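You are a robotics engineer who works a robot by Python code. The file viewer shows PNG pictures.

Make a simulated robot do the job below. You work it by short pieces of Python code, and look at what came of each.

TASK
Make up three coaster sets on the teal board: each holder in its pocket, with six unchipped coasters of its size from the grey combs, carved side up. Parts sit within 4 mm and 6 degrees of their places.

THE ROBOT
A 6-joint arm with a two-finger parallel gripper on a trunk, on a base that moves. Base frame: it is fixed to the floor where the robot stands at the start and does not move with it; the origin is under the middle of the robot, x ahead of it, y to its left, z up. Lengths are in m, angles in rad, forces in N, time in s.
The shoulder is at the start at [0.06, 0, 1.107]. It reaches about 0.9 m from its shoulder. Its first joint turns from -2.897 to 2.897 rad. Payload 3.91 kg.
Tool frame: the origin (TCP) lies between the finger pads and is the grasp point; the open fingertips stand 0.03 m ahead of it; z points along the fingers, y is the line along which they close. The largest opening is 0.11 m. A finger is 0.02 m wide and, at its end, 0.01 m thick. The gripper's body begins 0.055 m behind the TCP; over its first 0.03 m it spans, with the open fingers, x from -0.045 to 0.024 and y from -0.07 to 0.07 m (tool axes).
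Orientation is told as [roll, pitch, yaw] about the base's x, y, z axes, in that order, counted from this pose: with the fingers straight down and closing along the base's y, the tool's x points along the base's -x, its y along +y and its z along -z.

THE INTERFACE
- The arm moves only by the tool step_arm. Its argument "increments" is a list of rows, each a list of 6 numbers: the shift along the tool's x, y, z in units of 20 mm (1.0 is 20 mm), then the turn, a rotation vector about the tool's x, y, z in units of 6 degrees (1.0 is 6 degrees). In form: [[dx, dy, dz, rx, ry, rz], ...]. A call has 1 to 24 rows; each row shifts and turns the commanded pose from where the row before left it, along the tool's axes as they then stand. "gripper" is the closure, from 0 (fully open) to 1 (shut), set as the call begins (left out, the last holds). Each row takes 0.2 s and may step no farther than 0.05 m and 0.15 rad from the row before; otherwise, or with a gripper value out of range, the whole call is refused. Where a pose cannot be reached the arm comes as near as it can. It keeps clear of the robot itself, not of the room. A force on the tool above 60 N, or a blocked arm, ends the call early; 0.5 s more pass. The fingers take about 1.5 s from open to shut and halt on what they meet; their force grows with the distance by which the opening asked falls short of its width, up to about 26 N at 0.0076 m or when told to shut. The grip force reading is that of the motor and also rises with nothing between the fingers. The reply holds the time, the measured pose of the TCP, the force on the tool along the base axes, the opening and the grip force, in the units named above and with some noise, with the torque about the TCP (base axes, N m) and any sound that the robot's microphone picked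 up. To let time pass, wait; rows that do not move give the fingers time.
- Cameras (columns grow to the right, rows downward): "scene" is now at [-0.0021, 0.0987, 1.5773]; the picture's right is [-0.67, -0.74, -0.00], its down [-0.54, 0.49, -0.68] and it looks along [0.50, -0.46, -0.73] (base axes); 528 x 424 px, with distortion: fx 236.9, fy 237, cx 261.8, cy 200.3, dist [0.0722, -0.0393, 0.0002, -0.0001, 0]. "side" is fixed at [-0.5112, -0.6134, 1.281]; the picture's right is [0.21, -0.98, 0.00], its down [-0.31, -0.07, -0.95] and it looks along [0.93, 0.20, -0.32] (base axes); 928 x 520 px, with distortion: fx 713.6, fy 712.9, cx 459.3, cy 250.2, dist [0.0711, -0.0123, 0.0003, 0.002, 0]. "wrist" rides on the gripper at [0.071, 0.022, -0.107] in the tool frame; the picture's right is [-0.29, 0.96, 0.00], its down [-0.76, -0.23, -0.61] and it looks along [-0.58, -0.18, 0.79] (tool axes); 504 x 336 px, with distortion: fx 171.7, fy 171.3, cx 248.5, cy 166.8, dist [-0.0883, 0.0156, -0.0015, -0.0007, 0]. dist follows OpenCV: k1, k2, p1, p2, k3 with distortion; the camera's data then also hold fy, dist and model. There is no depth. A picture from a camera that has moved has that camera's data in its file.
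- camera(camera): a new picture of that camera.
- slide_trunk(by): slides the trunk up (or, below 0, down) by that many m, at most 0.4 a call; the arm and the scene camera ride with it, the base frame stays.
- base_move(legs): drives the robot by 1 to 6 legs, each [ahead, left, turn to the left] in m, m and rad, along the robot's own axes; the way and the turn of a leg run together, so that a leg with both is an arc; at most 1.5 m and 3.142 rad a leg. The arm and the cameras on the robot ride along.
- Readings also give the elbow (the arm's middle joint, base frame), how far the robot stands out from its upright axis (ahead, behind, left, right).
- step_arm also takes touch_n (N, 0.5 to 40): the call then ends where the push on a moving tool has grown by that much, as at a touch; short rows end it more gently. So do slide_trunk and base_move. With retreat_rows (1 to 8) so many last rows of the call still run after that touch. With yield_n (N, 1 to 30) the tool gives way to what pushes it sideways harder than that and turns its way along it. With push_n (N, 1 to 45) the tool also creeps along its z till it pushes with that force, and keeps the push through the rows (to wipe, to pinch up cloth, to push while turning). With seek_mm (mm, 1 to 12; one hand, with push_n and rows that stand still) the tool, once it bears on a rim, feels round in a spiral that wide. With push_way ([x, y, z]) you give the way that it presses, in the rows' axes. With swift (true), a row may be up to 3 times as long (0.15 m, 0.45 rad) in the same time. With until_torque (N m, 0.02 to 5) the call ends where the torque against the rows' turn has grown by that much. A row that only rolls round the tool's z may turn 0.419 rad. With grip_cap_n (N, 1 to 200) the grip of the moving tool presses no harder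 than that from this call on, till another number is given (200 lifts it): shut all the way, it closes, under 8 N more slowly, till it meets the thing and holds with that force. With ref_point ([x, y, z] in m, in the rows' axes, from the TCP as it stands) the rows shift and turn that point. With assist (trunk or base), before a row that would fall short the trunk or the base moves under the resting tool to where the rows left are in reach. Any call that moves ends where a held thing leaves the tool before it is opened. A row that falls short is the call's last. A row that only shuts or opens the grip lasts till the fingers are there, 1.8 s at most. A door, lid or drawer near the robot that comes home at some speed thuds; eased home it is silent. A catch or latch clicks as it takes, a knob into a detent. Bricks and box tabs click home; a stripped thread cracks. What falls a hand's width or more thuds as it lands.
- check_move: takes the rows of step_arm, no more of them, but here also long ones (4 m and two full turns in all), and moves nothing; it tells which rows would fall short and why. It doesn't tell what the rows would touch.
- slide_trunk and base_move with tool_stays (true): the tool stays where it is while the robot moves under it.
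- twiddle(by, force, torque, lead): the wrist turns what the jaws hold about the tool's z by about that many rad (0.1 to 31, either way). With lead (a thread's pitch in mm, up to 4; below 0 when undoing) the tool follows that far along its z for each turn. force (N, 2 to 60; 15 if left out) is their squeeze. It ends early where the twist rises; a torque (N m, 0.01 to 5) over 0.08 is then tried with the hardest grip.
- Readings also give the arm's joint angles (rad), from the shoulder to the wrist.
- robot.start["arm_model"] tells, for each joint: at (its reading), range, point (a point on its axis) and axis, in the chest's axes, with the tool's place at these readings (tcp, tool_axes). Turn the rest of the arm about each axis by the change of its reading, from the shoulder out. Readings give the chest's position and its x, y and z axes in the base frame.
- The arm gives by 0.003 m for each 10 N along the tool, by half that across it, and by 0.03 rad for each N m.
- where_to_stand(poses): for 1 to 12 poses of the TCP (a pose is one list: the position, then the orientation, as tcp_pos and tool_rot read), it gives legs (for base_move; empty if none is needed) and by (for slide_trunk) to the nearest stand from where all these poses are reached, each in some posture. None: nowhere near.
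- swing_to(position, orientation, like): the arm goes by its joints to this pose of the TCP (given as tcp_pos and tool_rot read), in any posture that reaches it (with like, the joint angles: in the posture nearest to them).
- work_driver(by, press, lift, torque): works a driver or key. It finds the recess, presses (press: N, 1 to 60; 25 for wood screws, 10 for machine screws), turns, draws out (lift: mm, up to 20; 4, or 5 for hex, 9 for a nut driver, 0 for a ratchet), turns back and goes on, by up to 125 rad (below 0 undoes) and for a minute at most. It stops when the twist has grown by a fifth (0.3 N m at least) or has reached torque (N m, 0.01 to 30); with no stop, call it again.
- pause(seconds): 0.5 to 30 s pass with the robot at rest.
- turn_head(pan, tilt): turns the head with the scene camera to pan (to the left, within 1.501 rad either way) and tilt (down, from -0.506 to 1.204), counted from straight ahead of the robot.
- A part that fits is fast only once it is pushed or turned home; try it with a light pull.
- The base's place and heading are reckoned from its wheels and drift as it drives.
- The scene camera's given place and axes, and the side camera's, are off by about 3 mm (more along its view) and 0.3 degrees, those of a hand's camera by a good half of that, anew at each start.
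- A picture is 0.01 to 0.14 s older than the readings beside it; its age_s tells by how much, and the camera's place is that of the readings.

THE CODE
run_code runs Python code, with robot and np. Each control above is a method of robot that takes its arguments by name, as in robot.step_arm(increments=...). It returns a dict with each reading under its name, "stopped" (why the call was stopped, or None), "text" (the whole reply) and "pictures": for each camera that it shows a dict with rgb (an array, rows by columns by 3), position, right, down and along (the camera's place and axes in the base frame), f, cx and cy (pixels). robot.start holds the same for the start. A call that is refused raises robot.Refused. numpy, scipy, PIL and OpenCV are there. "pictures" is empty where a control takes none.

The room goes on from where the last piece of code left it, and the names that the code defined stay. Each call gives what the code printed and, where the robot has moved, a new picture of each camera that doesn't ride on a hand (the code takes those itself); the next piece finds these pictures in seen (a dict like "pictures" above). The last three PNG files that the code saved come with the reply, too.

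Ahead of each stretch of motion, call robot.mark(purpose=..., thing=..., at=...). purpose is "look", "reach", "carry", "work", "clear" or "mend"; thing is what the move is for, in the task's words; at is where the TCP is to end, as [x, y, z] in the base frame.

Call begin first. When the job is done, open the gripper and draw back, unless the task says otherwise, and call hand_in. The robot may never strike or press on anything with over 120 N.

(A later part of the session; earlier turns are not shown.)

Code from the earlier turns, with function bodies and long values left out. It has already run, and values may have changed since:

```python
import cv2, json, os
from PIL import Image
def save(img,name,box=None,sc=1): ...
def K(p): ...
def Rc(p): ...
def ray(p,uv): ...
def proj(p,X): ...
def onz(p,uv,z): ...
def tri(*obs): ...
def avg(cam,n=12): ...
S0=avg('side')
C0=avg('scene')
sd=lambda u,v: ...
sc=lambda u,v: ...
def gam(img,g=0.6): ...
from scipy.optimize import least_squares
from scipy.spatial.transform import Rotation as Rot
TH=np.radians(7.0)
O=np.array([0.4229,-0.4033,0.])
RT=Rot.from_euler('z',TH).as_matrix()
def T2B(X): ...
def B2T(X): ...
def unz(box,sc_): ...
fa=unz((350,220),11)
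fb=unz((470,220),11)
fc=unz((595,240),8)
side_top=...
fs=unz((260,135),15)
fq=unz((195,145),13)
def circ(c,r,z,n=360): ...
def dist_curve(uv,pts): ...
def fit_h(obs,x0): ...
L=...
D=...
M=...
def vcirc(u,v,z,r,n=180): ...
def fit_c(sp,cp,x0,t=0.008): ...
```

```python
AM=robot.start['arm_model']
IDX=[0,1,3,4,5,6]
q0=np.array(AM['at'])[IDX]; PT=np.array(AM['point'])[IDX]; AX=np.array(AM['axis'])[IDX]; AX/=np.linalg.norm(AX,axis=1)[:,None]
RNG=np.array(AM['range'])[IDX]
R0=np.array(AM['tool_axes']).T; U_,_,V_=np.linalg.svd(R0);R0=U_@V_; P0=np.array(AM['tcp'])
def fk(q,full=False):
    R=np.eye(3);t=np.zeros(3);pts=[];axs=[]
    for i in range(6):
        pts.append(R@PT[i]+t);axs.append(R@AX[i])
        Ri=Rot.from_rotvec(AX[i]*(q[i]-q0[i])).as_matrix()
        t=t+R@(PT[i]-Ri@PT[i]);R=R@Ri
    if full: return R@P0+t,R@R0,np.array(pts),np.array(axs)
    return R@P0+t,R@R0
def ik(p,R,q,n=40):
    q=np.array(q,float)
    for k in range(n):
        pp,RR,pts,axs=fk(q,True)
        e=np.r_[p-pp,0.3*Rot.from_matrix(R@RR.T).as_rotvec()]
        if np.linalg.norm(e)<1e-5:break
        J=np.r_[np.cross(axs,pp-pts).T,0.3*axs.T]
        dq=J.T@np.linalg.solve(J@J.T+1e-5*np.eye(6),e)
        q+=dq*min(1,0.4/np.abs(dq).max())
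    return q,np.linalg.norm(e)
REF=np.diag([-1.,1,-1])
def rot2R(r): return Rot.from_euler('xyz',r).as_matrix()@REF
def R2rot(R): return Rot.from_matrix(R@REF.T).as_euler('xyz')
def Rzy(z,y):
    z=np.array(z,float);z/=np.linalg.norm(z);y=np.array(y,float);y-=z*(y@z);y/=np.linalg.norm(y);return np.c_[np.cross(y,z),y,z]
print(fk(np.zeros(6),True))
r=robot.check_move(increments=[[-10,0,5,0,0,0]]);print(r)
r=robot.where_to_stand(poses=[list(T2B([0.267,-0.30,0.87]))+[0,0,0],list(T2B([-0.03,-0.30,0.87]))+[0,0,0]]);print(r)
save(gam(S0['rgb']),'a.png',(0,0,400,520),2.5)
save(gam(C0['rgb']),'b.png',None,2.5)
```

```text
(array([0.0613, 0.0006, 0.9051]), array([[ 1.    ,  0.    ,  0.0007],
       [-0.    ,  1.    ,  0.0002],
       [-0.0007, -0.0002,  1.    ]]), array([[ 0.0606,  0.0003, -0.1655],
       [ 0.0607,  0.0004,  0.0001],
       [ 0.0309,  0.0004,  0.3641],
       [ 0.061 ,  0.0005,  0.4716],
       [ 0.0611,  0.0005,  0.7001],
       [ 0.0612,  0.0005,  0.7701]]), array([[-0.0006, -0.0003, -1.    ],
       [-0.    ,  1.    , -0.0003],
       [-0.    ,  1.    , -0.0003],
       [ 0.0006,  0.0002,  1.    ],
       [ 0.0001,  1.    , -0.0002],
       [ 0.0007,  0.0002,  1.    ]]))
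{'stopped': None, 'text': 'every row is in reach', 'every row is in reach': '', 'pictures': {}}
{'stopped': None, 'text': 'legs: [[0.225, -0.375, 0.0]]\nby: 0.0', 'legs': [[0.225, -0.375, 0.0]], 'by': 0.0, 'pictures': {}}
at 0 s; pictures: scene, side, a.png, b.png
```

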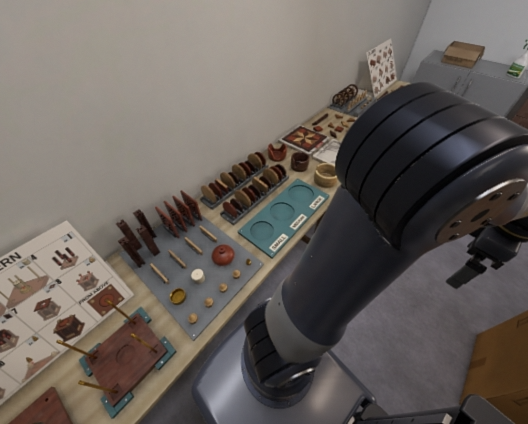

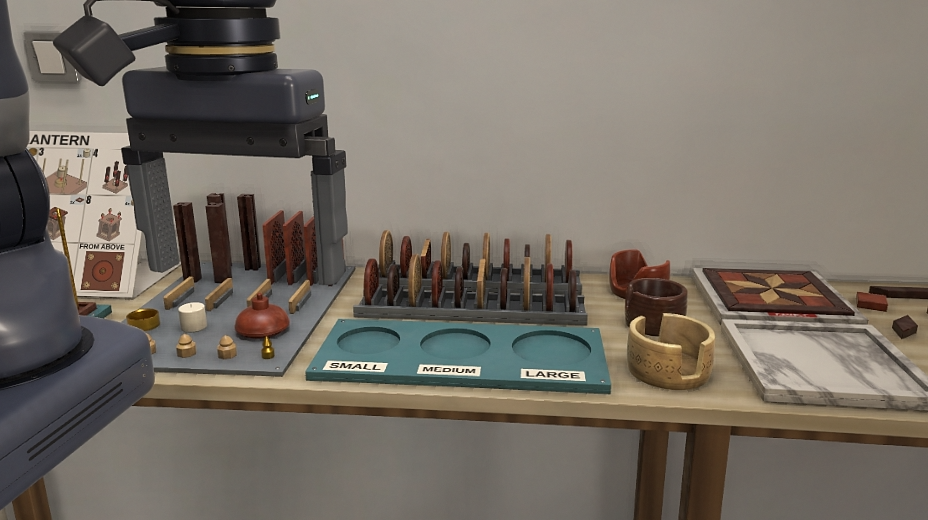

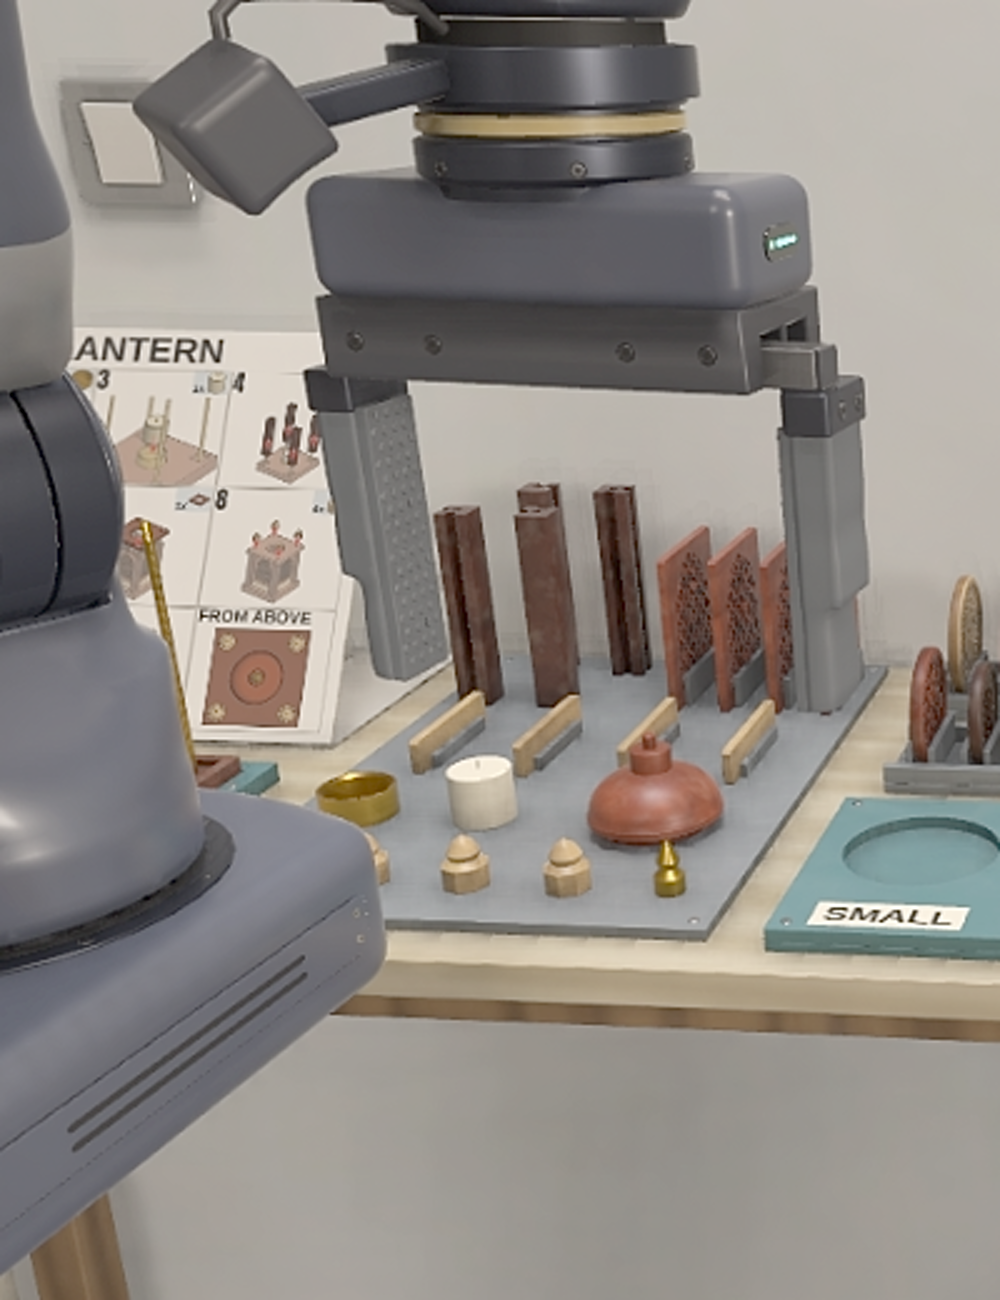

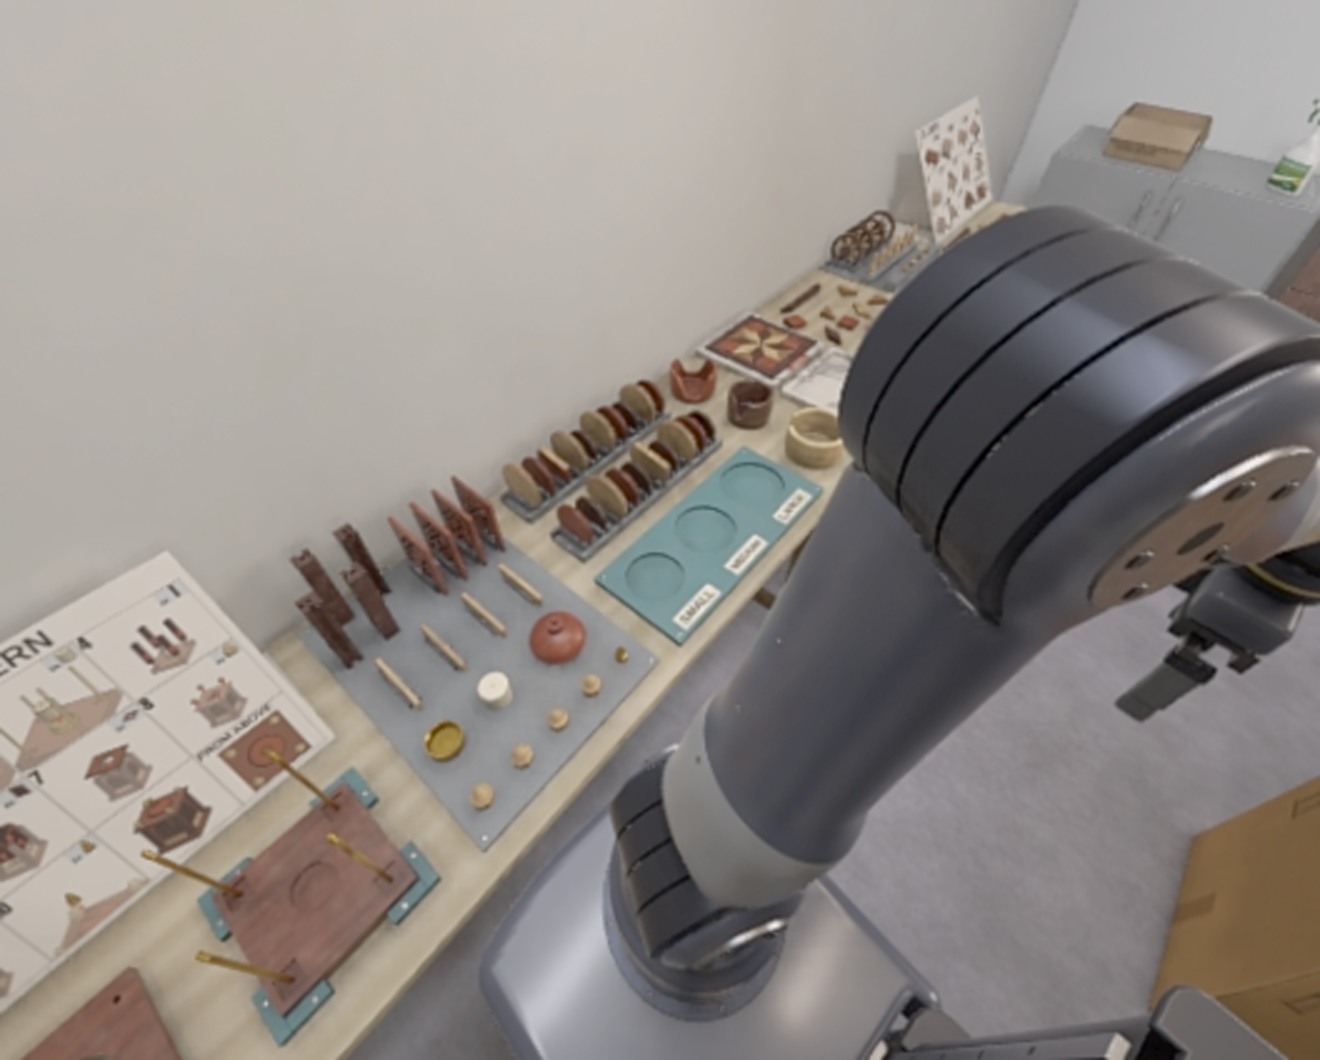

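```python
fg=unz((0,0),2.5)
tcp=np.array(robot.start['tcp_pos'])
def onx(p,uv,x):
    d=ray(p,uv);o=p['position'];t=(x-o[0])/d[...,0];return o+d*np.asarray(t)[...,None]
def rel(pts,dx): return (onx(S0,[fg(*q) for q in pts],tcp[0]+dx)-tcp)
print('left finger near face',rel([(372,675),(392,679),(357,585),(341,572),(317,412),(353,412),(305,372)],-0.01))
print('right finger near face',rel([(797,710),(830,712),(832,612),(790,600),(783,432),(828,435)],-0.01))
for dx in (-0.015,-0.024): print('rail',rel([(327,368),(748,393),(316,298),(745,310),(307,185),(735,190)],dx))
print('ring',rel([(386,50),(697,60),(415,150),(692,150)],0))
print('cam',rel([(133,98),(220,38),(338,145),(255,213)],-0.071))
for z in (0.92,0.94): print('plate',z,onz(C0,[fg(482,970),fg(540,870),fg(820,880),fg(935,1000),fg(525,1055)],z),onz(S0,[fg(365,835),fg(200,790)],z))
print('box',onz(C0,[fg(1185,835),fg(1320,775),fg(1155,1000)],0.4),onz(C0,[fg(1185,835),fg(1320,775),fg(1155,1000)],0.0))
W0=robot.start['pictures']['wrist']
print('floor pts from wrist',B2T(onz(W0,[(110,17),(0,5),(130,0),(221,138),(114,185),(240,168)],0.0)))
print('base',onz(W0,[(266,50),(315,110),(370,70)],0.3))
print('wall',B2T(onz(S0,[fb(1300,590),fa(150,515),(650,272)],0.798)))
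print('legs',B2T(onz(S0,[(705,425),(655,425)],0.76)))
print(B2T([0,0,0]),B2T(S0['position']))
```

```text
left finger near face [[-0.01    0.0665 -0.031 ]
 [-0.01    0.0607 -0.0317]
 [-0.01    0.0669 -0.0054]
 [-0.01    0.0711 -0.0021]
 [-0.01    0.0707  0.0411]
 [-0.01    0.0604  0.0417]
 [-0.01    0.0723  0.0515]]
right finger near face [[-0.01   -0.0557 -0.0312]
 [-0.01   -0.0648 -0.031 ]
 [-0.01   -0.067  -0.0036]
 [-0.01   -0.0558 -0.0011]
 [-0.01   -0.0571  0.0425]
 [-0.01   -0.0688  0.0423]]
rail [[-0.015   0.0621  0.0539]
 [-0.015  -0.051   0.0529]
 [-0.015   0.0621  0.0714]
 [-0.015  -0.0518  0.0729]
 [-0.015   0.0596  0.0987]
 [-0.015  -0.0517  0.1006]]
rail [[-0.024   0.0553  0.0558]
 [-0.024  -0.0552  0.0548]
 [-0.024   0.0553  0.0729]
 [-0.024  -0.056   0.0744]
 [-0.024   0.0529  0.0996]
 [-0.024  -0.0559  0.1015]]
ring [[-0.      0.0434  0.1298]
 [-0.     -0.0377  0.1287]
 [-0.      0.0394  0.1065]
 [-0.     -0.0344  0.1082]]
cam [[-0.071   0.0549  0.1208]
 [-0.071   0.0322  0.133 ]
 [-0.071   0.0092  0.1126]
 [-0.071   0.0311  0.0982]]
plate 0.92 [[ 0.1452  0.1661  0.92  ]
 [ 0.1723  0.0879  0.92  ]
 [-0.0107 -0.1016  0.92  ]
 [-0.1265 -0.1034  0.92  ]
 [ 0.0756  0.1688  0.92  ]] [[ 0.1556 -0.0953  0.92  ]
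 [ 0.1852  0.014   0.92  ]]
plate 0.94 [[ 0.1408  0.1641  0.94  ]
 [ 0.167   0.0882  0.94  ]
 [-0.0104 -0.0955  0.94  ]
 [-0.1227 -0.0972  0.94  ]
 [ 0.0732  0.1667  0.94  ]] [[ 0.1186 -0.124   0.94  ]
 [ 0.1466 -0.0207  0.94  ]]
box [[-0.4007 -0.7875  0.4   ]
 [-0.5431 -1.0875  0.4   ]
 [-0.4513 -0.5058  0.4   ]] [[-0.5361 -1.0886  0.    ]
 [-0.7269 -1.4906  0.    ]
 [-0.6039 -0.7112  0.    ]]
floor pts from wrist [[-1.0425 -0.5577  0.    ]
 [-1.3308 -1.0859  0.    ]
 [-1.0453 -0.3936  0.    ]
 [-0.0669 -0.3489  0.    ]
 [-0.0564 -1.6658  0.    ]
 [ 0.2759 -0.341   0.    ]]
base [[-0.1114 -0.2832  0.3   ]
 [ 0.2485 -0.0849  0.3   ]
 [ 0.1109  0.2129  0.3   ]]
wall [[ 0.3499 -0.2207  0.798 ]
 [ 0.3473  0.2167  0.798 ]
 [ 0.3679 -0.3395  0.798 ]]
legs [[-0.104  -0.3383  0.76  ]
 [-0.1113 -0.2738  0.76  ]]
[-0.3706  0.4518  0.    ] [-0.9527 -0.0947  1.281 ]
at 0 s; pictures: none, as the robot has not moved
```

```python
def Rpick(p): p=np.radians(p);return Rzy([np.cos(p),0,-np.sin(p)],[0,-1,0])
def Rplace(t,yaw=0):
    t=np.radians(t);return Rot.from_euler('z',yaw,degrees=True).as_matrix()@Rzy([np.cos(t),0,-np.sin(t)],[0,0,1])
def tochest(p,R,st):
    Rz=Rot.from_euler('z',st[2],degrees=True).as_matrix()
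    return Rz.T@(np.array(p)-[st[0],st[1],st[3]]),Rz.T@R
def keyposes():
    o={}
    for n,u,v in [('B1',.28,.157),('B5',.28,0.01),('B10',.28,-.17),('F1',.15,.157),('F10',.15,-.17)]:
        R=Rpick(60);o[n]=(np.array([u,v,.847])-R[:,2]*0.052,R)
    for n,v in [('S',.13),('M',0),('L',-.14)]:
        R=Rplace(22);o[n]=(np.array([0,v,.83])-R[:,2]*0.05,R)
        R=Rplace(15);o[n+'back']=(np.array([-0.035,v,.87])-R[:,2]*0.05,R)
    return o
for st in [(-0.50,0.12,0,1.106),(-0.53,0.10,0,1.106),(-0.53,0.10,0,1.0),(-0.5,0.18,-30,1.106)]:
    print(st)
    for n,(p,R) in keyposes().items():
        pc,Rc_=tochest(p,R,st)
        seed=[0.2,0.8,1.0,0,0.6,0] if n[0] in 'BF' else [0.5,0.5,2.3,0,-1.3,1.5]
        q,e=ik(pc,Rc_,seed,100)
        w=pc-Rc_[:,2]*0.205
        print('  ',n,np.round(q,2),round(e,4),'wrist',np.round(w,2))
```

```text
(-0.5, 0.12, 0, 1.106)
   B1 [-0.06  1.17  0.96 -0.07  0.48  3.25] 0.0 wrist [ 0.65  0.04 -0.04]
   B5 [0.18 1.2  0.91 0.19 0.52 2.82] 0.0 wrist [ 0.65 -0.11 -0.04]
   B10 [0.46 1.37 0.54 0.32 0.78 2.51] 0.0 wrist [ 0.65 -0.29 -0.04]
   F1 [-0.08  0.93  1.53 -0.24  0.17  3.45] 0.0 wrist [ 0.52  0.04 -0.04]
   F10 [0.56 1.07 1.19 0.59 0.5  2.11] 0.0 wrist [ 0.52 -0.29 -0.04]
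   S [-0.05  1.3   2.18  0.04 -1.52  1.59] 0.0 wrist [ 0.26  0.01 -0.18]
   Sback [-0.06  1.35  2.3   0.06 -1.82  1.6 ] 0.0 wrist [ 0.22  0.01 -0.17]
   M [ 0.53  1.26  2.1  -0.5  -1.37  1.46] 0.0 wrist [ 0.26 -0.12 -0.18]
   Mback [ 0.65  1.27  2.21 -0.62 -1.58  1.37] 0.0 wrist [ 0.22 -0.12 -0.17]
   L [ 0.91  1.21  1.84 -0.94 -1.13  1.65] 0.0 wrist [ 0.26 -0.26 -0.18]
   Lback [ 1.03  1.18  1.93 -1.03 -1.3   1.6 ] 0.0 wrist [ 0.22 -0.26 -0.17]
(-0.53, 0.1, 0, 1.106)
   B1 [-0.09  1.25  0.78 -0.08  0.58  3.29] 0.0 wrist [ 0.68  0.06 -0.04]
   B5 [0.14 1.27 0.76 0.13 0.6  2.91] 0.0 wrist [ 0.68 -0.09 -0.04]
   B10 [0.41 1.45 0.36 0.27 0.86 2.6 ] 0.0 wrist [ 0.68 -0.27 -0.04]
   F1 [-0.12  0.98  1.41 -0.24  0.24  3.47] 0.0 wrist [ 0.55  0.06 -0.04]
   F10 [0.5  1.1  1.12 0.52 0.51 2.23] 0.0 wrist [ 0.55 -0.27 -0.04]
   S [-0.13  1.26  2.1   0.12 -1.4   1.6 ] 0.0 wrist [ 0.29  0.03 -0.18]
   Sback [-0.16  1.28  2.23  0.15 -1.68  1.63] 0.0 wrist [ 0.25  0.03 -0.17]
   M [ 0.41  1.24  2.06 -0.39 -1.33  1.51] 0.0 wrist [ 0.29 -0.1  -0.18]
   Mback [ 0.49  1.25  2.18 -0.47 -1.56  1.44] 0.0 wrist [ 0.25 -0.1  -0.17]
   L [ 0.8   1.21  1.83 -0.83 -1.12  1.65] 0.0 wrist [ 0.29 -0.24 -0.18]
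   Lback [ 0.91  1.18  1.93 -0.91 -1.29  1.6 ] 0.0 wrist [ 0.25 -0.24 -0.17]
(-0.53, 0.1, 0, 1.0)
   B1 [-0.09  1.09  0.76 -0.07  0.76  3.27] 0.0 wrist [0.68 0.06 0.07]
   B5 [0.14 1.11 0.74 0.1  0.78 2.94] 0.0 wrist [ 0.68 -0.09  0.07]
   B10 [0.41 1.31 0.33 0.24 1.03 2.66] 0.0 wrist [ 0.68 -0.27  0.07]
   F1 [-0.12  0.77  1.39 -0.13  0.46  3.36] 0.0 wrist [0.55 0.06 0.07]
   F10 [0.5  0.92 1.1  0.39 0.69 2.39] 0.0 wrist [ 0.55 -0.27  0.07]
   S [-0.13  0.85  2.26  0.13 -1.16  1.57] 0.0 wrist [ 0.29  0.03 -0.07]
   Sback [-0.16  0.83  2.4   0.15 -1.39  1.58] 0.0 wrist [ 0.25  0.03 -0.06]
   M [ 0.41  0.85  2.2  -0.42 -1.11  1.61] 0.0 wrist [ 0.29 -0.1  -0.07]
   Mback [ 0.49  0.81  2.33 -0.49 -1.31  1.57] 0.0 wrist [ 0.25 -0.1  -0.06]
   L [ 0.8   0.88  1.95 -0.92 -0.99  1.83] 0.0 wrist [ 0.29 -0.24 -0.07]
   Lback [ 0.91  0.83  2.05 -0.98 -1.16  1.79] 0.0 wrist [ 0.25 -0.24 -0.06]
(-0.5, 0.18, -30, 1.106)
   B1 [-0.54  1.19  0.92 -0.01  0.5   3.16] 0.0 wrist [ 0.58  0.31 -0.04]
   B5 [-0.29  1.23  0.83  0.21  0.57  2.76] 0.0 wrist [ 0.65  0.18 -0.04]
   B10 [-0.03  1.46  0.34  0.31  0.89  2.51] 0.0 wrist [ 0.74  0.02 -0.04]
   F1 [-0.54  0.94  1.51 -0.04  0.18  3.2 ] 0.0 wrist [ 0.46  0.24 -0.04]
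   F10 [0.08 1.12 1.09 0.56 0.56 2.12] 0.0 wrist [ 0.63 -0.04 -0.04]
   S [-0.43  1.29  2.16 -0.09 -1.49  1.54] 0.0 wrist [ 0.25  0.09 -0.18]
   Sback [-0.4   1.33  2.28 -0.12 -1.78  1.52] 0.0 wrist [ 0.21  0.07 -0.17]
   M [ 0.09  1.23  2.04 -0.59 -1.3   1.49] 0.0 wrist [ 0.32 -0.02 -0.18]
   Mback [ 0.21  1.23  2.15 -0.71 -1.49  1.41] 0.0 wrist [ 0.28 -0.05 -0.17]
   L [ 0.42  1.21  1.76 -1.01 -1.09  1.73] 0.0 wrist [ 0.39 -0.15 -0.18]
   Lback [ 0.53  1.18  1.85 -1.08 -1.25  1.68] 0.0 wrist [ 0.35 -0.17 -0.17]
at 0 s; pictures: none, as the robot has not moved
```

```python
A=T2B([-0.34,0.10,0]);print(A)
robot.mark(purpose='reach',thing='large holder',at=[float(x) for x in T2B([-0.05,-0.25,0.87])])
r=robot.base_move(legs=[[float(A[0]),float(A[1]),0.0]]);print(r['text'])
robot.mark(purpose='look',thing='holders and teal board',at=list(r['tcp_pos']))
r=robot.turn_head(pan=-0.2,tilt=1.0);print(r['text'])
C1=avg('scene');S1=avg('side',4)
print({a:b for a,b in C1.items() if a!='rgb'})
save(gam(C1['rgb']),'a.png',(160,110,380,300),6)
```

```text
[ 0.0732 -0.3455  0.    ]
t: 2.3
tcp_pos: [-0.0274, -0.7186, 1.1424]
tool_rot: [0.0, 0.0, -0.001]
wrist_force: [-0.1, -0.2, -0.1]
ft_torque: [-0.01, 0.02, 0.0]
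finger_gap: 0.1099
gripper_force: 0.0
joint angles: [1.969, 0.328, 0.0, 1.497, 0.0, 1.318, -1.969]
elbow: [0.0937, -0.4269, 1.4626]
trunk travel left (down, up): [-0.547, 0.043]
robot x, y, heading: [0.067, -0.3422, -0.002]
stands out: [0.296, 0.296, 0.296, 0.444]
chest position: [0.0697, -0.3438, 1.1072]
chest axes: [[1.0, 0.0007, 0.0006], [-0.0007, 1.0, -0.0001], [-0.0006, 0.0001, 1.0]]
head pan, tilt: [-0.738, 0.82]
t: 3.7
tcp_pos: [-0.0271, -0.7187, 1.1416]
tool_rot: [0.0, -0.002, -0.001]
wrist_force: [-0.3, -0.1, -0.1]
ft_torque: [-0.01, 0.01, 0.01]
finger_gap: 0.1099
gripper_force: 0.0
joint angles: [1.969, 0.328, 0.0, 1.496, 0.0, 1.318, -1.969]
elbow: [0.0937, -0.4269, 1.4626]
trunk travel left (down, up): [-0.547, 0.043]
robot x, y, heading: [0.067, -0.3421, -0.002]
stands out: [0.296, 0.296, 0.296, 0.445]
chest position: [0.0696, -0.3442, 1.1072]
chest axes: [[1.0, 0.0006, 0.0006], [-0.0006, 1.0, 0.0003], [-0.0006, -0.0003, 1.0]]
head pan, tilt: [-0.202, 1.0]
{'position': array([ 0.0775, -0.2057,  1.5638]), 'right': array([-0.2006, -0.9797, -0.0004]), 'down': array([-0.8244,  0.169 , -0.5402]), 'along': array([ 0.5293, -0.108 , -0.8415]), 'f': 236.9, 'cx': 261.8, 'cy': 200.3, 'fy': 237.0, 'dist': array([ 0.0722, -0.0393,  0.0002, -0.0001,  0.    ]), 'model': 'radial', 'age_s': 0.042}
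at 4 s; pictures: scene, side, a.png
```

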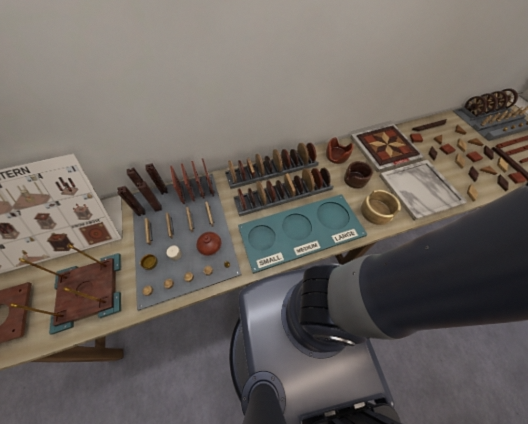

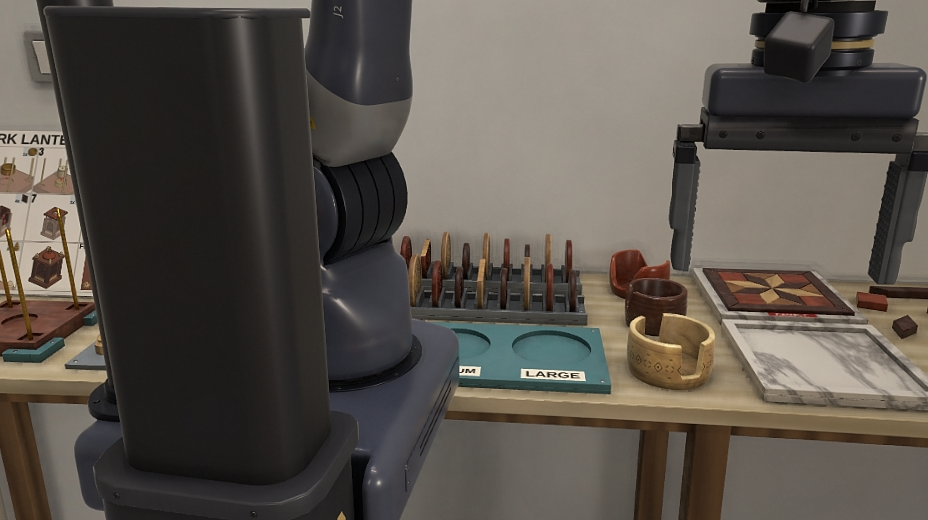

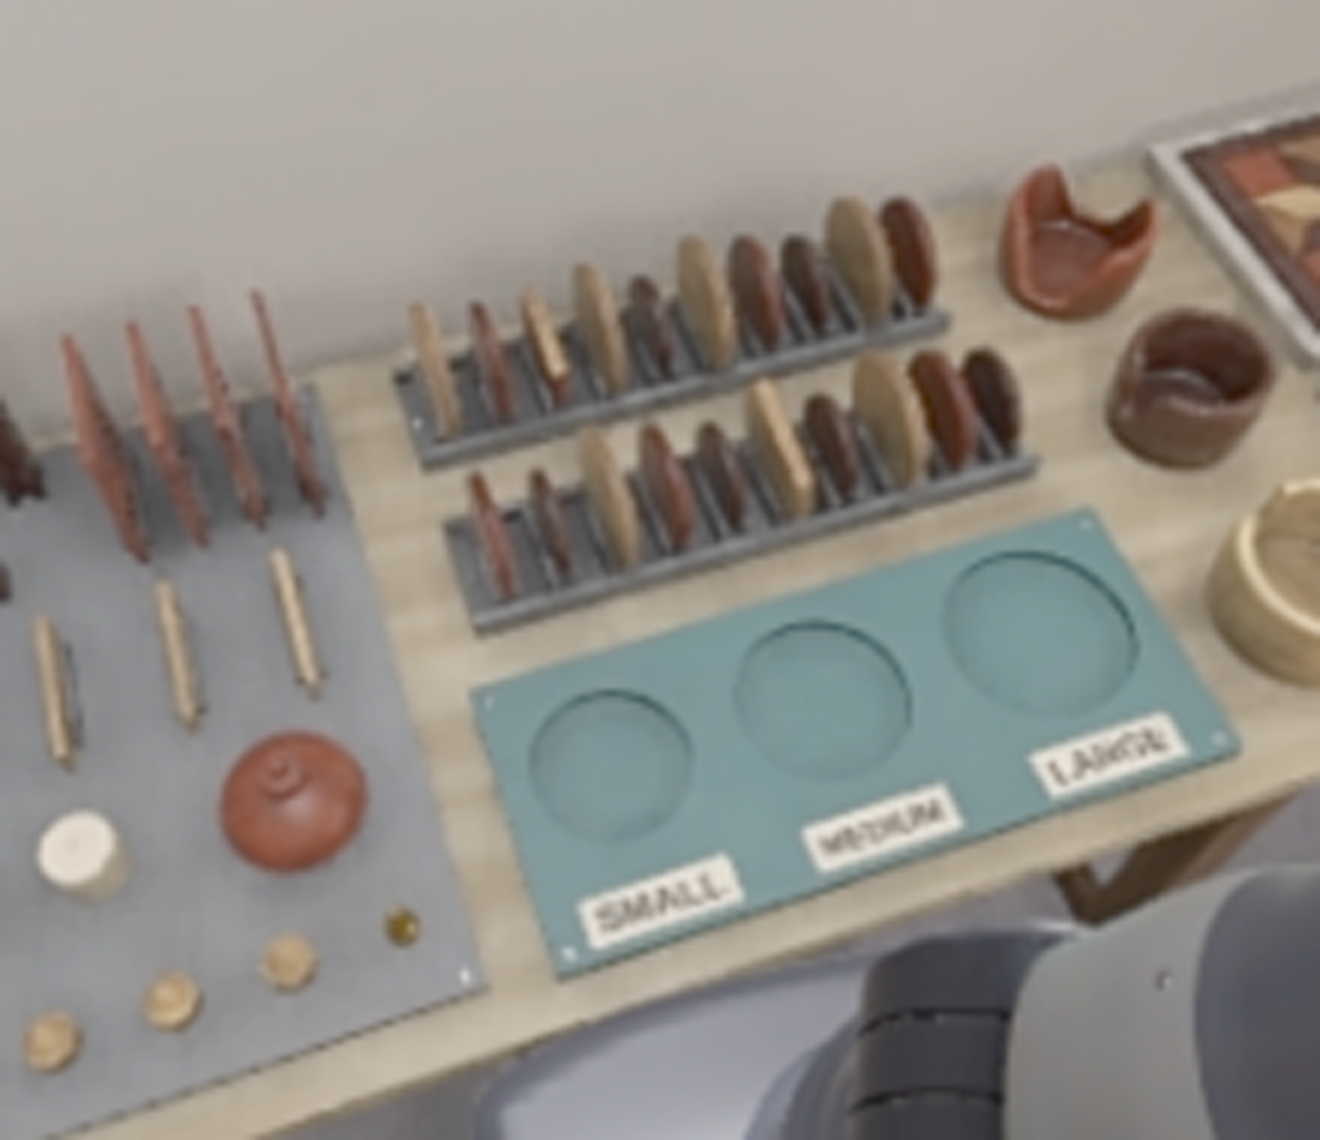

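```python
f1=unz((160,110),6)
SCR=np.array([[0.4609,-0.2119,0.8105],[0.3067,-0.2296,0.8105],[0.5102,-0.5984,0.8105],[0.3532,-0.6171,0.8105]])
obs=[f1(489,703),f1(570,953),f1(1085,524),f1(1218,738)]
print(B2T(SCR));print(B2T(onz(C1,obs,0.8105)))
print(B2T(onz(C1,[f1(611,766),f1(823,699),f1(1041,632)],0.81)))
from scipy.interpolate import CubicSpline,PchipInterpolator
from scipy.spatial.transform import Slerp
LAST=r
def meas(r): return np.array(r['tcp_pos'],float),rot2R(r['tool_rot'])
CMD=list(meas(r))
def rows_from(poses,start=None):
    p,R=start if start else CMD;rows=[]
    for pn,Rn in poses:
        d=R.T@(pn-p)/0.02;w=Rot.from_matrix(R.T@Rn).as_rotvec()/np.radians(6)
        rows.append([float(x) for x in np.r_[d,w]]);p,R=pn,Rn
    return rows
def path(wps,start=None,vmax=0.042,wmax=0.135,blend=0.04,ease=True,nmin=1):
    """wps: list of (p,R) in base frame; corners rounded; returns poses, one a row"""
    W=[tuple(start if start else CMD)]+list(wps)
    L=[max(np.linalg.norm(b[0]-a[0]),Rot.from_matrix(a[1].T@b[1]).magnitude()*vmax/wmax,1e-6) for a,b in zip(W[:-1],W[1:])]
    s=np.r_[0,np.cumsum(L)];N=600;ss=np.linspace(0,s[-1],N)
    P=np.array([np.interp(ss,s,[w[0][k] for w in W]) for k in range(3)]).T
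    Q=Slerp(s,Rot.from_matrix([w[1] for w in W]))(np.clip(ss,0,s[-1])).as_quat()
    for i in range(1,N):
        if Q[i]@Q[i-1]<0:Q[i]*=-1
    h=int(min(blend/s[-1]*N,N/2-1))
    if h>1 and len(W)>2:
        def sm(X):
            Xp=np.r_[2*X[0]-X[h:0:-1],X,2*X[-1]-X[-2:-h-2:-1]];k=np.bartlett(2*h+1);k/=k.sum()
            return np.array([np.convolve(Xp[:,j],k,'valid') for j in range(X.shape[1])]).T
        P=sm(P);Q=sm(Q)
    RR=Rot.from_quat(Q)
    for n in range(nmin,200):
        w=np.ones(n)
        if ease and n>=3: w[0]=0.6;w[-1]=0.45
        t=np.cumsum(w)/w.sum();ix=np.round(t*(N-1)).astype(int)
        ps=[(P[i],RR[i].as_matrix()) for i in ix];ps[-1]=W[-1]
        rw=np.array(rows_from(ps,W[0]))
        if np.linalg.norm(rw[:,:3],axis=1).max()*0.02<=vmax*1.02 and np.linalg.norm(rw[:,3:],axis=1).max()*np.radians(6)<=wmax*1.02: return ps
def brief(r):
    p,R=meas(r)
    print('t',r['t'],'stop',r['stopped'],'T',B2T(p),'err mm',np.round((p-CMD[0])@RT*1000,1),'deg',np.round(np.degrees(Rot.from_matrix(R@CMD[1].T).as_rotvec()@RT),2),'F',r['wrist_force'],'gap',r['finger_gap'],r['gripper_force'],'q',r['joint angles'],{k:v for k,v in r.items() if 'sound' in k or 'hear' in k})
def run(ps,quiet=False,**kw):
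    global CMD,LAST
    assert len(ps)<=24,len(ps)
    r=robot.step_arm(increments=rows_from(ps),**kw);LAST=r
    CMD=list(ps[-1])
    if not quiet: brief(r)
    known=('t:','tcp_pos','tool_rot','wrist_force','ft_torque','finger_gap','gripper_force','joint angles','elbow','trunk travel','robot x','stands out','chest','head pan')
    ex=[l for l in r['text'].split('\n') if not l.startswith(known)]
    if ex: print('  >>',ex)
    if r['stopped']: CMD=list(meas(r))
    return r
def TP(p,R): return (T2B(p),RT@R)
def Rdown(yaw): return Rot.from_euler('z',yaw,degrees=True).as_matrix()@REF
def mark(purpose,thing,p): robot.mark(purpose=purpose,thing=thing,at=[round(float(x),4) for x in p])
def chest(r=None):
    r=r or LAST;return np.array(r['chest position']),np.array(r['chest axes']).T
def qnow(): return np.array(LAST['joint angles'])[IDX]
def qpath(ps,q=None):
    c,Rch=chest();q=qnow() if q is None else q;o=[]
    for p,R in ps:
        q,e=ik(Rch.T@(p-c),Rch.T@R,q,60);o.append(np.r_[q,e])
    return np.array(o)
# large holder: pinch its left wall
HL=np.array([-0.0329,-0.300]);yl=19
wl=HL+0.051*np.array([np.cos(np.radians(yl+90)),np.sin(np.radians(yl+90))])
ps=path([TP([-0.15,-0.29,1.03],Rdown(yl*0.8)),TP([*wl,0.93],Rdown(yl))])
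print(len(ps),qpath(ps)[[0,len(ps)//2,-1]]);print(robot.check_move(increments=rows_from(ps))['text'])
```

```text
[[ 0.061   0.1853  0.8105]
 [-0.0942  0.1866  0.8105]
 [ 0.0629 -0.2043  0.8105]
 [-0.0952 -0.2037  0.8105]]
[[ 0.0581  0.1889  0.8105]
 [-0.0964  0.188   0.8105]
 [ 0.0593 -0.2024  0.8105]
 [-0.0954 -0.2017  0.8105]]
[[-0.0023  0.1336  0.81  ]
 [-0.0016  0.002   0.81  ]
 [-0.0015 -0.1398  0.81  ]]
13 [[ 1.915   0.3139  1.5448  0.0019  1.2834 -1.9414  0.    ]
 [ 1.2981  0.381   1.7216  0.0006  1.0387 -1.5976  0.    ]
 [ 0.8558  0.7074  1.6951  0.0001  0.7389 -1.309   0.    ]]
every row is in reach
at 4 s; pictures: scene, side
```

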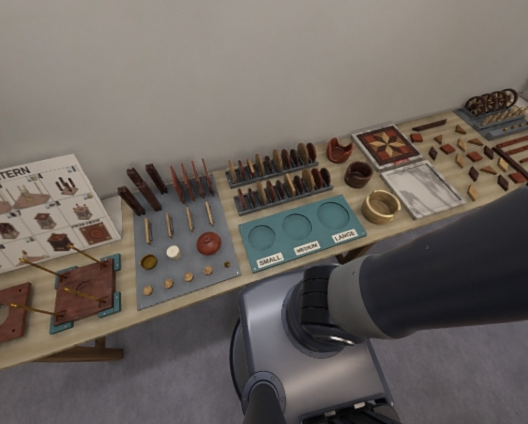

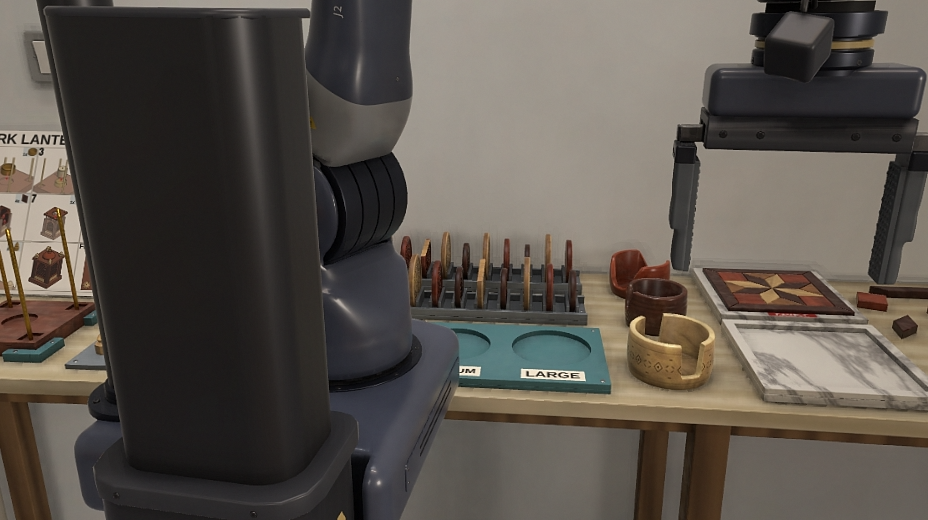

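```python
def G(gap): return float(np.clip(1-gap/0.11,0,1))
mark('reach','large holder',T2B([*wl,0.865]))
r=run(ps,gripper=G(0.04))
WP={}
def wpic(name,n=6,sc_=3,g=0.7,show=True):
    ps_=[robot.camera(camera='wrist')['pictures']['wrist'] for i in range(n)]
    p=dict(ps_[-1]);p['rgb']=np.mean([q['rgb'].astype(float) for q in ps_],0).round().astype(np.uint8)
    for k in ('position','right','down','along'): p[k]=np.mean([q[k] for q in ps_],0)
    p['tool']=meas(LAST);p['cmd']=tuple(CMD);p['gap']=LAST['finger_gap'];WP[name]=p
    if show: save(gam(p['rgb'],g),'w_%s.png'%name,None,sc_)
    return p
p=wpic('L0');print(p['position'],p['tool'][1].T@(p['position']-p['tool'][0]))
```

```text
t 6.8 stop None T [-0.0488 -0.2499  0.9297] err mm [ 0.7  1.9 -0.3] deg [-0.15  0.07 -0.04] F [0.8, -0.1, 0.4] gap 0.0396 0.0 q [0.853, 0.7, 0.0, 1.702, -0.003, 0.737, -1.304] {}
  >> ["joints allow a turn about the tool's z of: [4.189, -1.571]"]
[ 0.3316 -0.6697  1.0386] [ 0.0716  0.0207 -0.1088]
at 7 s; pictures: scene, side, w_L0.png
```

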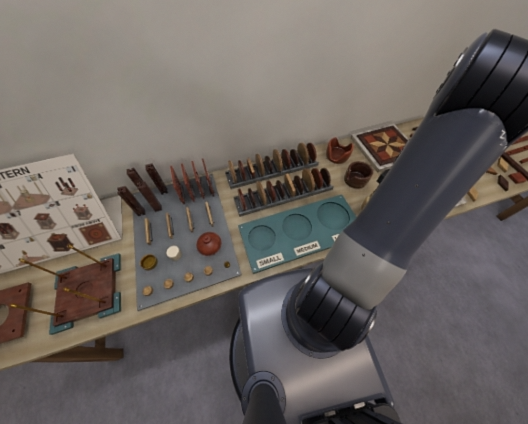

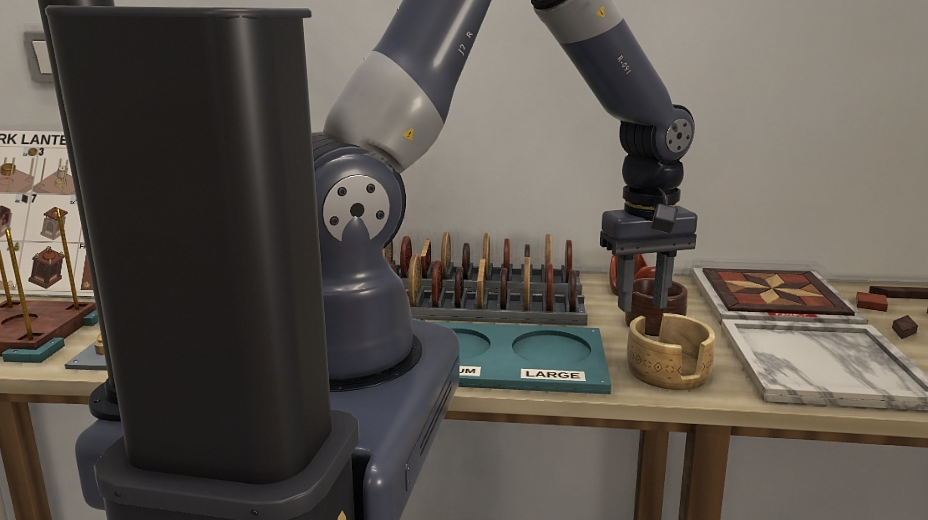

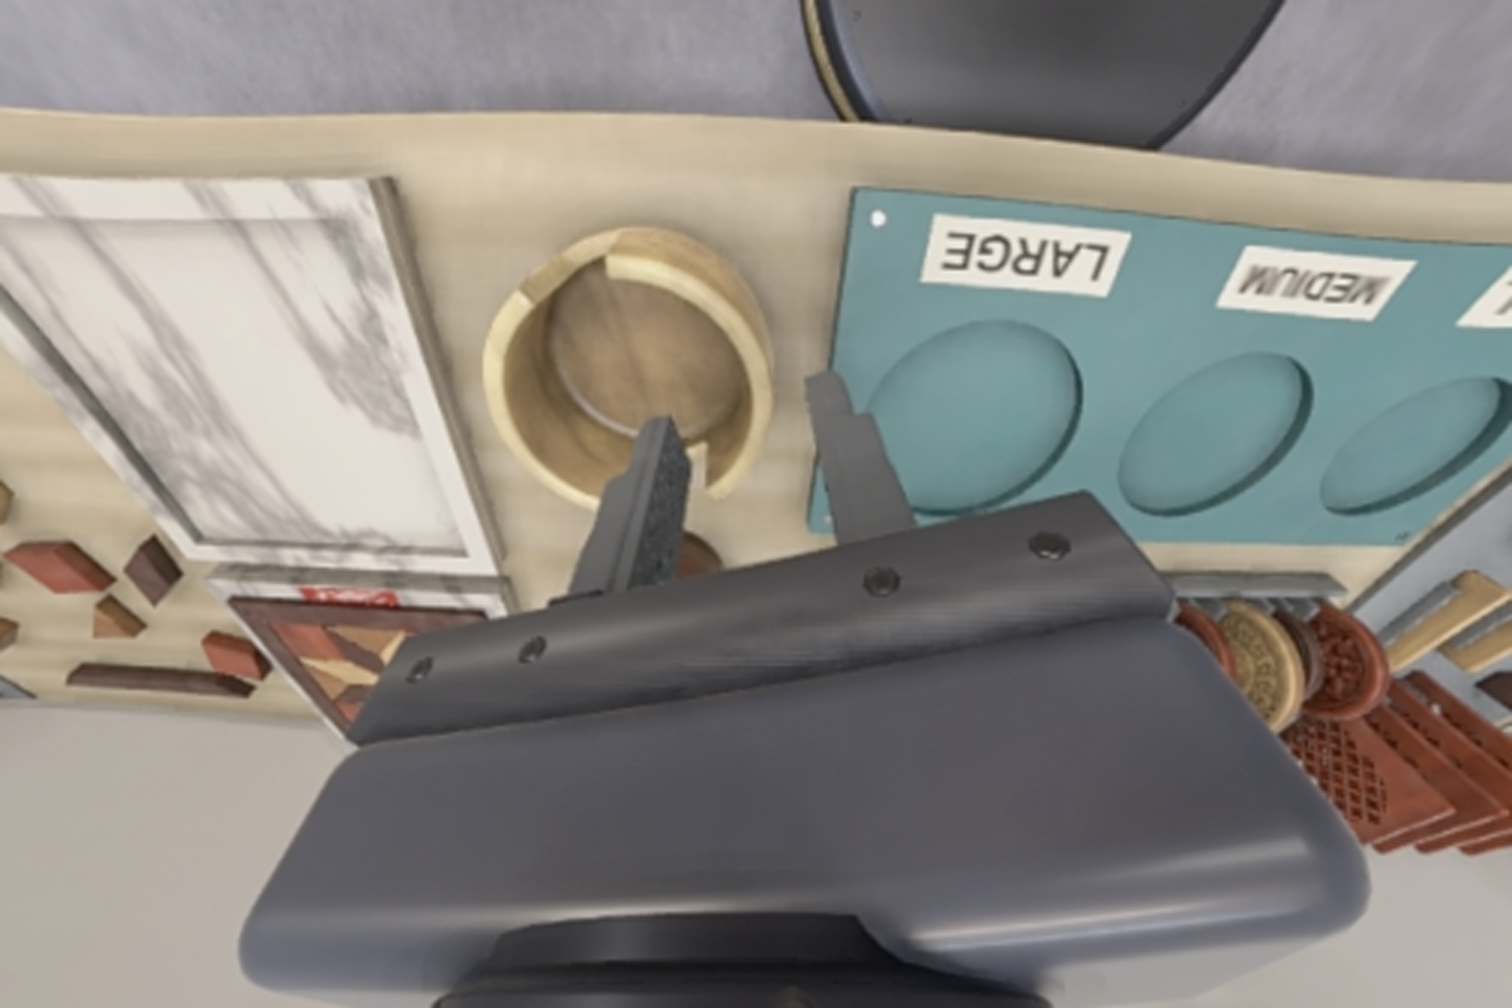

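```python
from scipy.ndimage import map_coordinates,gaussian_filter
def overlay(p,curves,name,box=None,sc_=4,g=0.7,pts=None):
    img=gam(p['rgb'],g);box=box or (0,0,img.shape[1],img.shape[0])
    im=cv2.resize(img[box[1]:box[3],box[0]:box[2]],None,fx=sc_,fy=sc_,interpolation=cv2.INTER_CUBIC)
    cols=[(255,0,0),(0,255,0),(0,0,255),(255,255,0),(255,0,255),(0,255,255)]
    for i,c in enumerate(curves):
        c=np.array(c).reshape(-1,3);c=c[(c-p['position'])@p['along']>0.01]
        if len(c)==0: continue
        uv=(proj(p,c).reshape(-1,2)-box[:2]+.5)*sc_-.5
        for q in uv:
            if np.abs(q).max()<1e4: cv2.circle(im,(int(round(q[0]*8)),int(round(q[1]*8))),10,cols[i%6],-1,cv2.LINE_AA,3)
    if pts is not None:
        for q in (np.array(pts)-box[:2]+.5)*sc_-.5: cv2.circle(im,(int(q[0]*8),int(q[1]*8)),12,(255,255,255),-1,cv2.LINE_AA,3)
    Image.fromarray(im).save(name)
def arc(c,r,z,a0=0,a1=360,n=60):
    a=np.radians(np.linspace(a0,a1,n));return np.c_[c[0]+r*np.cos(a),c[1]+r*np.sin(a),np.full(n,z)]
p=WP['L0']
PK={'S':np.array([0,0.131]),'M':np.array([0,0.0]),'L':np.array([0,-0.140])};PR={'S':0.0465,'M':0.052,'L':0.057}
def fingers(p,gap=None):
    g=(gap or p['gap'])/2;pt,R=p['tool'];o=[]
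    for sgn in (1,-1):
        for x in (-0.01,0.01):
            for y in (g,g+0.01):
                o+=[[x,sgn*y,z] for z in np.linspace(0.005,0.03,6)]
    return np.array(o)@R.T+pt
overlay(p,[T2B(arc(HL,0.0555,0.8605)),T2B(arc(HL,0.047,0.8605))]+[T2B(arc(PK[k],PR[k],0.81)) for k in 'SML']+[fingers(p),SCR],'a.png',(150,50,504,200),4.5)
print(robot.camera(camera='wrist')['pictures']['wrist']['position'],LAST['tcp_pos'])
```

```text
[ 0.3316 -0.6697  1.0386] [0.4049, -0.6573, 0.9297]
at 7 s; pictures: a.png
```

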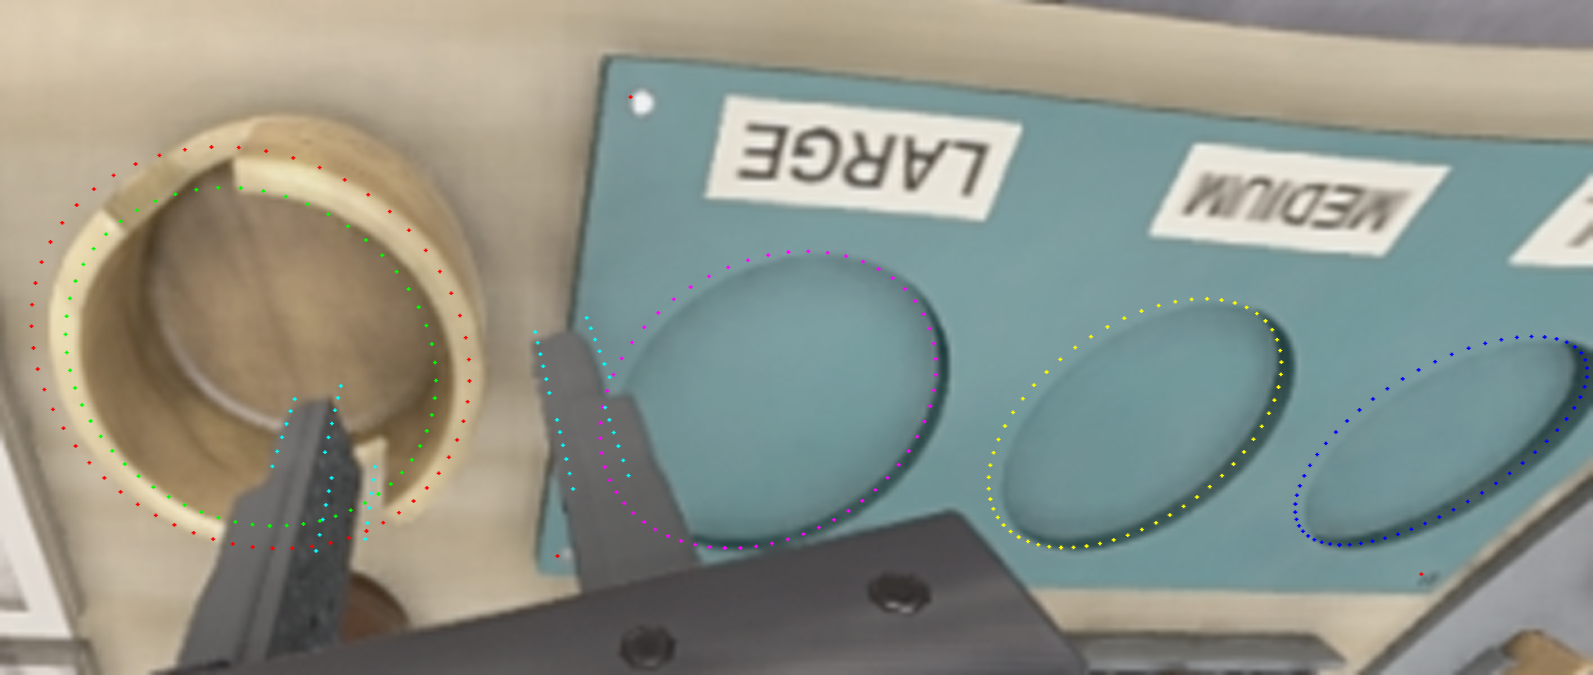

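```python
W0=robot.start['pictures']['wrist'];Rt0=rot2R(robot.start['tool_rot'])
RCT=Rc(W0)@Rt0; TCT=np.array([0.0713,0.0223,-0.107])
def tool_of(p):
    R=Rc(p).T@RCT;return p['position']-R@TCT,R
for p in WP.values(): p['tool']=tool_of(p)
print(B2T(WP['L0']['tool'][0]),B2T(CMD[0]))
def edges(p,X,w=3,pol=0,sig=0.6,ch=None):
    """X: 3D curve; best edge along the normal; pol=+1: brighter on the normal's side"""
    img=p['rgb'].astype(float);img=np.log(img+12)
    img=np.stack([gaussian_filter(img[...,k],sig) for k in range(3)],2)
    uv=proj(p,X);t=np.gradient(uv,axis=0);t/=np.linalg.norm(t,axis=1)[:,None];n=np.c_[t[:,1],-t[:,0]]
    s=np.arange(-w,w+.01,0.1);Q=uv[:,None]+s[None,:,None]*n[:,None]
    V=np.stack([map_coordinates(img[...,k],[Q[...,1],Q[...,0]],order=3,mode='nearest') for k in range(3)],2)
    V=np.exp(V);D=np.gradient(V,axis=1)*10
    g=np.linalg.norm(D,axis=2) if pol==0 else pol*D.sum(2)
    i=g.argmax(1);ok=(i>0)&(i<len(s)-1)
    return Q[np.arange(len(i)),i][ok],g.max(1)[ok]
def fitcirc(obs,c,r,z,free='c',w=3,it=3):
    """obs: list of (pic,a0,a1,pol)"""
    x=np.array([c[0],c[1],r,z],float);m=np.array([True,True,'r' in free,'z' in free])
    for k in range(it):
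        E=[(p,edges(p,T2B(arc(x[:2],x[2],x[3],a0,a1,max(6,int(abs(a1-a0)/3)))),w if k==0 else min(w,1.5),pol)[0]) for p,a0,a1,pol in obs]
        def f(y):
            xx=x.copy();xx[m]=y
            return np.concatenate([(np.linalg.norm(B2T(onz(p,e,xx[3])).reshape(-1,3)[:,:2]-xx[:2],axis=1)-xx[2])*1000 for p,e in E if len(e)])
        s=least_squares(f,x[m],loss='soft_l1',f_scale=0.3,x_scale=0.001);x[m]=s.x
    return x,round(float(np.median(np.abs(s.fun))),2),len(s.fun)
p=WP['L0'];fw=unz((150,50),4.5)
oi=fitcirc([(p,222,340,0),(p,45,175,0)],HL+[0,0.003],0.0465,0.8605,'r',2);print(oi)
oo=fitcirc([(p,222,340,0),(p,45,75,0),(p,150,175,0)],HL+[0,0.003],0.054,0.8605,'r',2);print(oo)
nt=B2T(onz(p,[fw(236,190),fw(235,156),fw(124,231),fw(107,211),fw(384,513)],0.8605));print(nt, np.degrees(np.arctan2(*(nt[:,:2]-oi[0][:2]).T[::-1])))
for k in 'LM':
    print(k,fitcirc([(p,0,200,0)],PK[k]+[0,0.004],PR[k],0.81,'r',2))
print(B2T(onz(p,[fw(642,102),fw(1427,580),fw(567,553)],0.8105)))
print('edge',B2T(onz(p,[(100,39),(200,38),(300,42),(400,52)],0.798)))
overlay(p,[T2B(arc(oo[0][:2],oo[0][2],0.8605)),T2B(arc(oi[0][:2],oi[0][2],0.8605))]+[fingers(p)],'a.png',(150,60,320,190),8)
```

```text
[-0.0486 -0.2518  0.9314] [-0.0495 -0.2518  0.93  ]
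(array([-0.031 , -0.2961,  0.0481,  0.8605]), 0.11, 82)
(array([-0.0314, -0.2965,  0.0548,  0.8605]), 0.18, 57)
[[-0.0793 -0.2985  0.8605]
 [-0.0865 -0.2979  0.8605]
 [-0.0698 -0.3255  0.8605]
 [-0.0742 -0.3286  0.8605]
 [ 0.0084 -0.2665  0.8605]] [-177.1464 -178.0978 -142.7937 -143.0754   36.9295]
L (array([ 0.0008, -0.1347,  0.0572,  0.81  ]), 0.13, 63)
M (array([0.0012, 0.0064, 0.0523, 0.81  ]), 0.01, 66)
[[-0.0941 -0.2003  0.8105]
 [ 0.0646  0.192   0.8105]
 [ 0.0615 -0.2006  0.8105]]
edge [[-0.1254 -0.4326  0.798 ]
 [-0.1253 -0.3104  0.798 ]
 [-0.1258 -0.1937  0.798 ]
 [-0.1263 -0.0654  0.798 ]]
at 7 s; pictures: a.png
```

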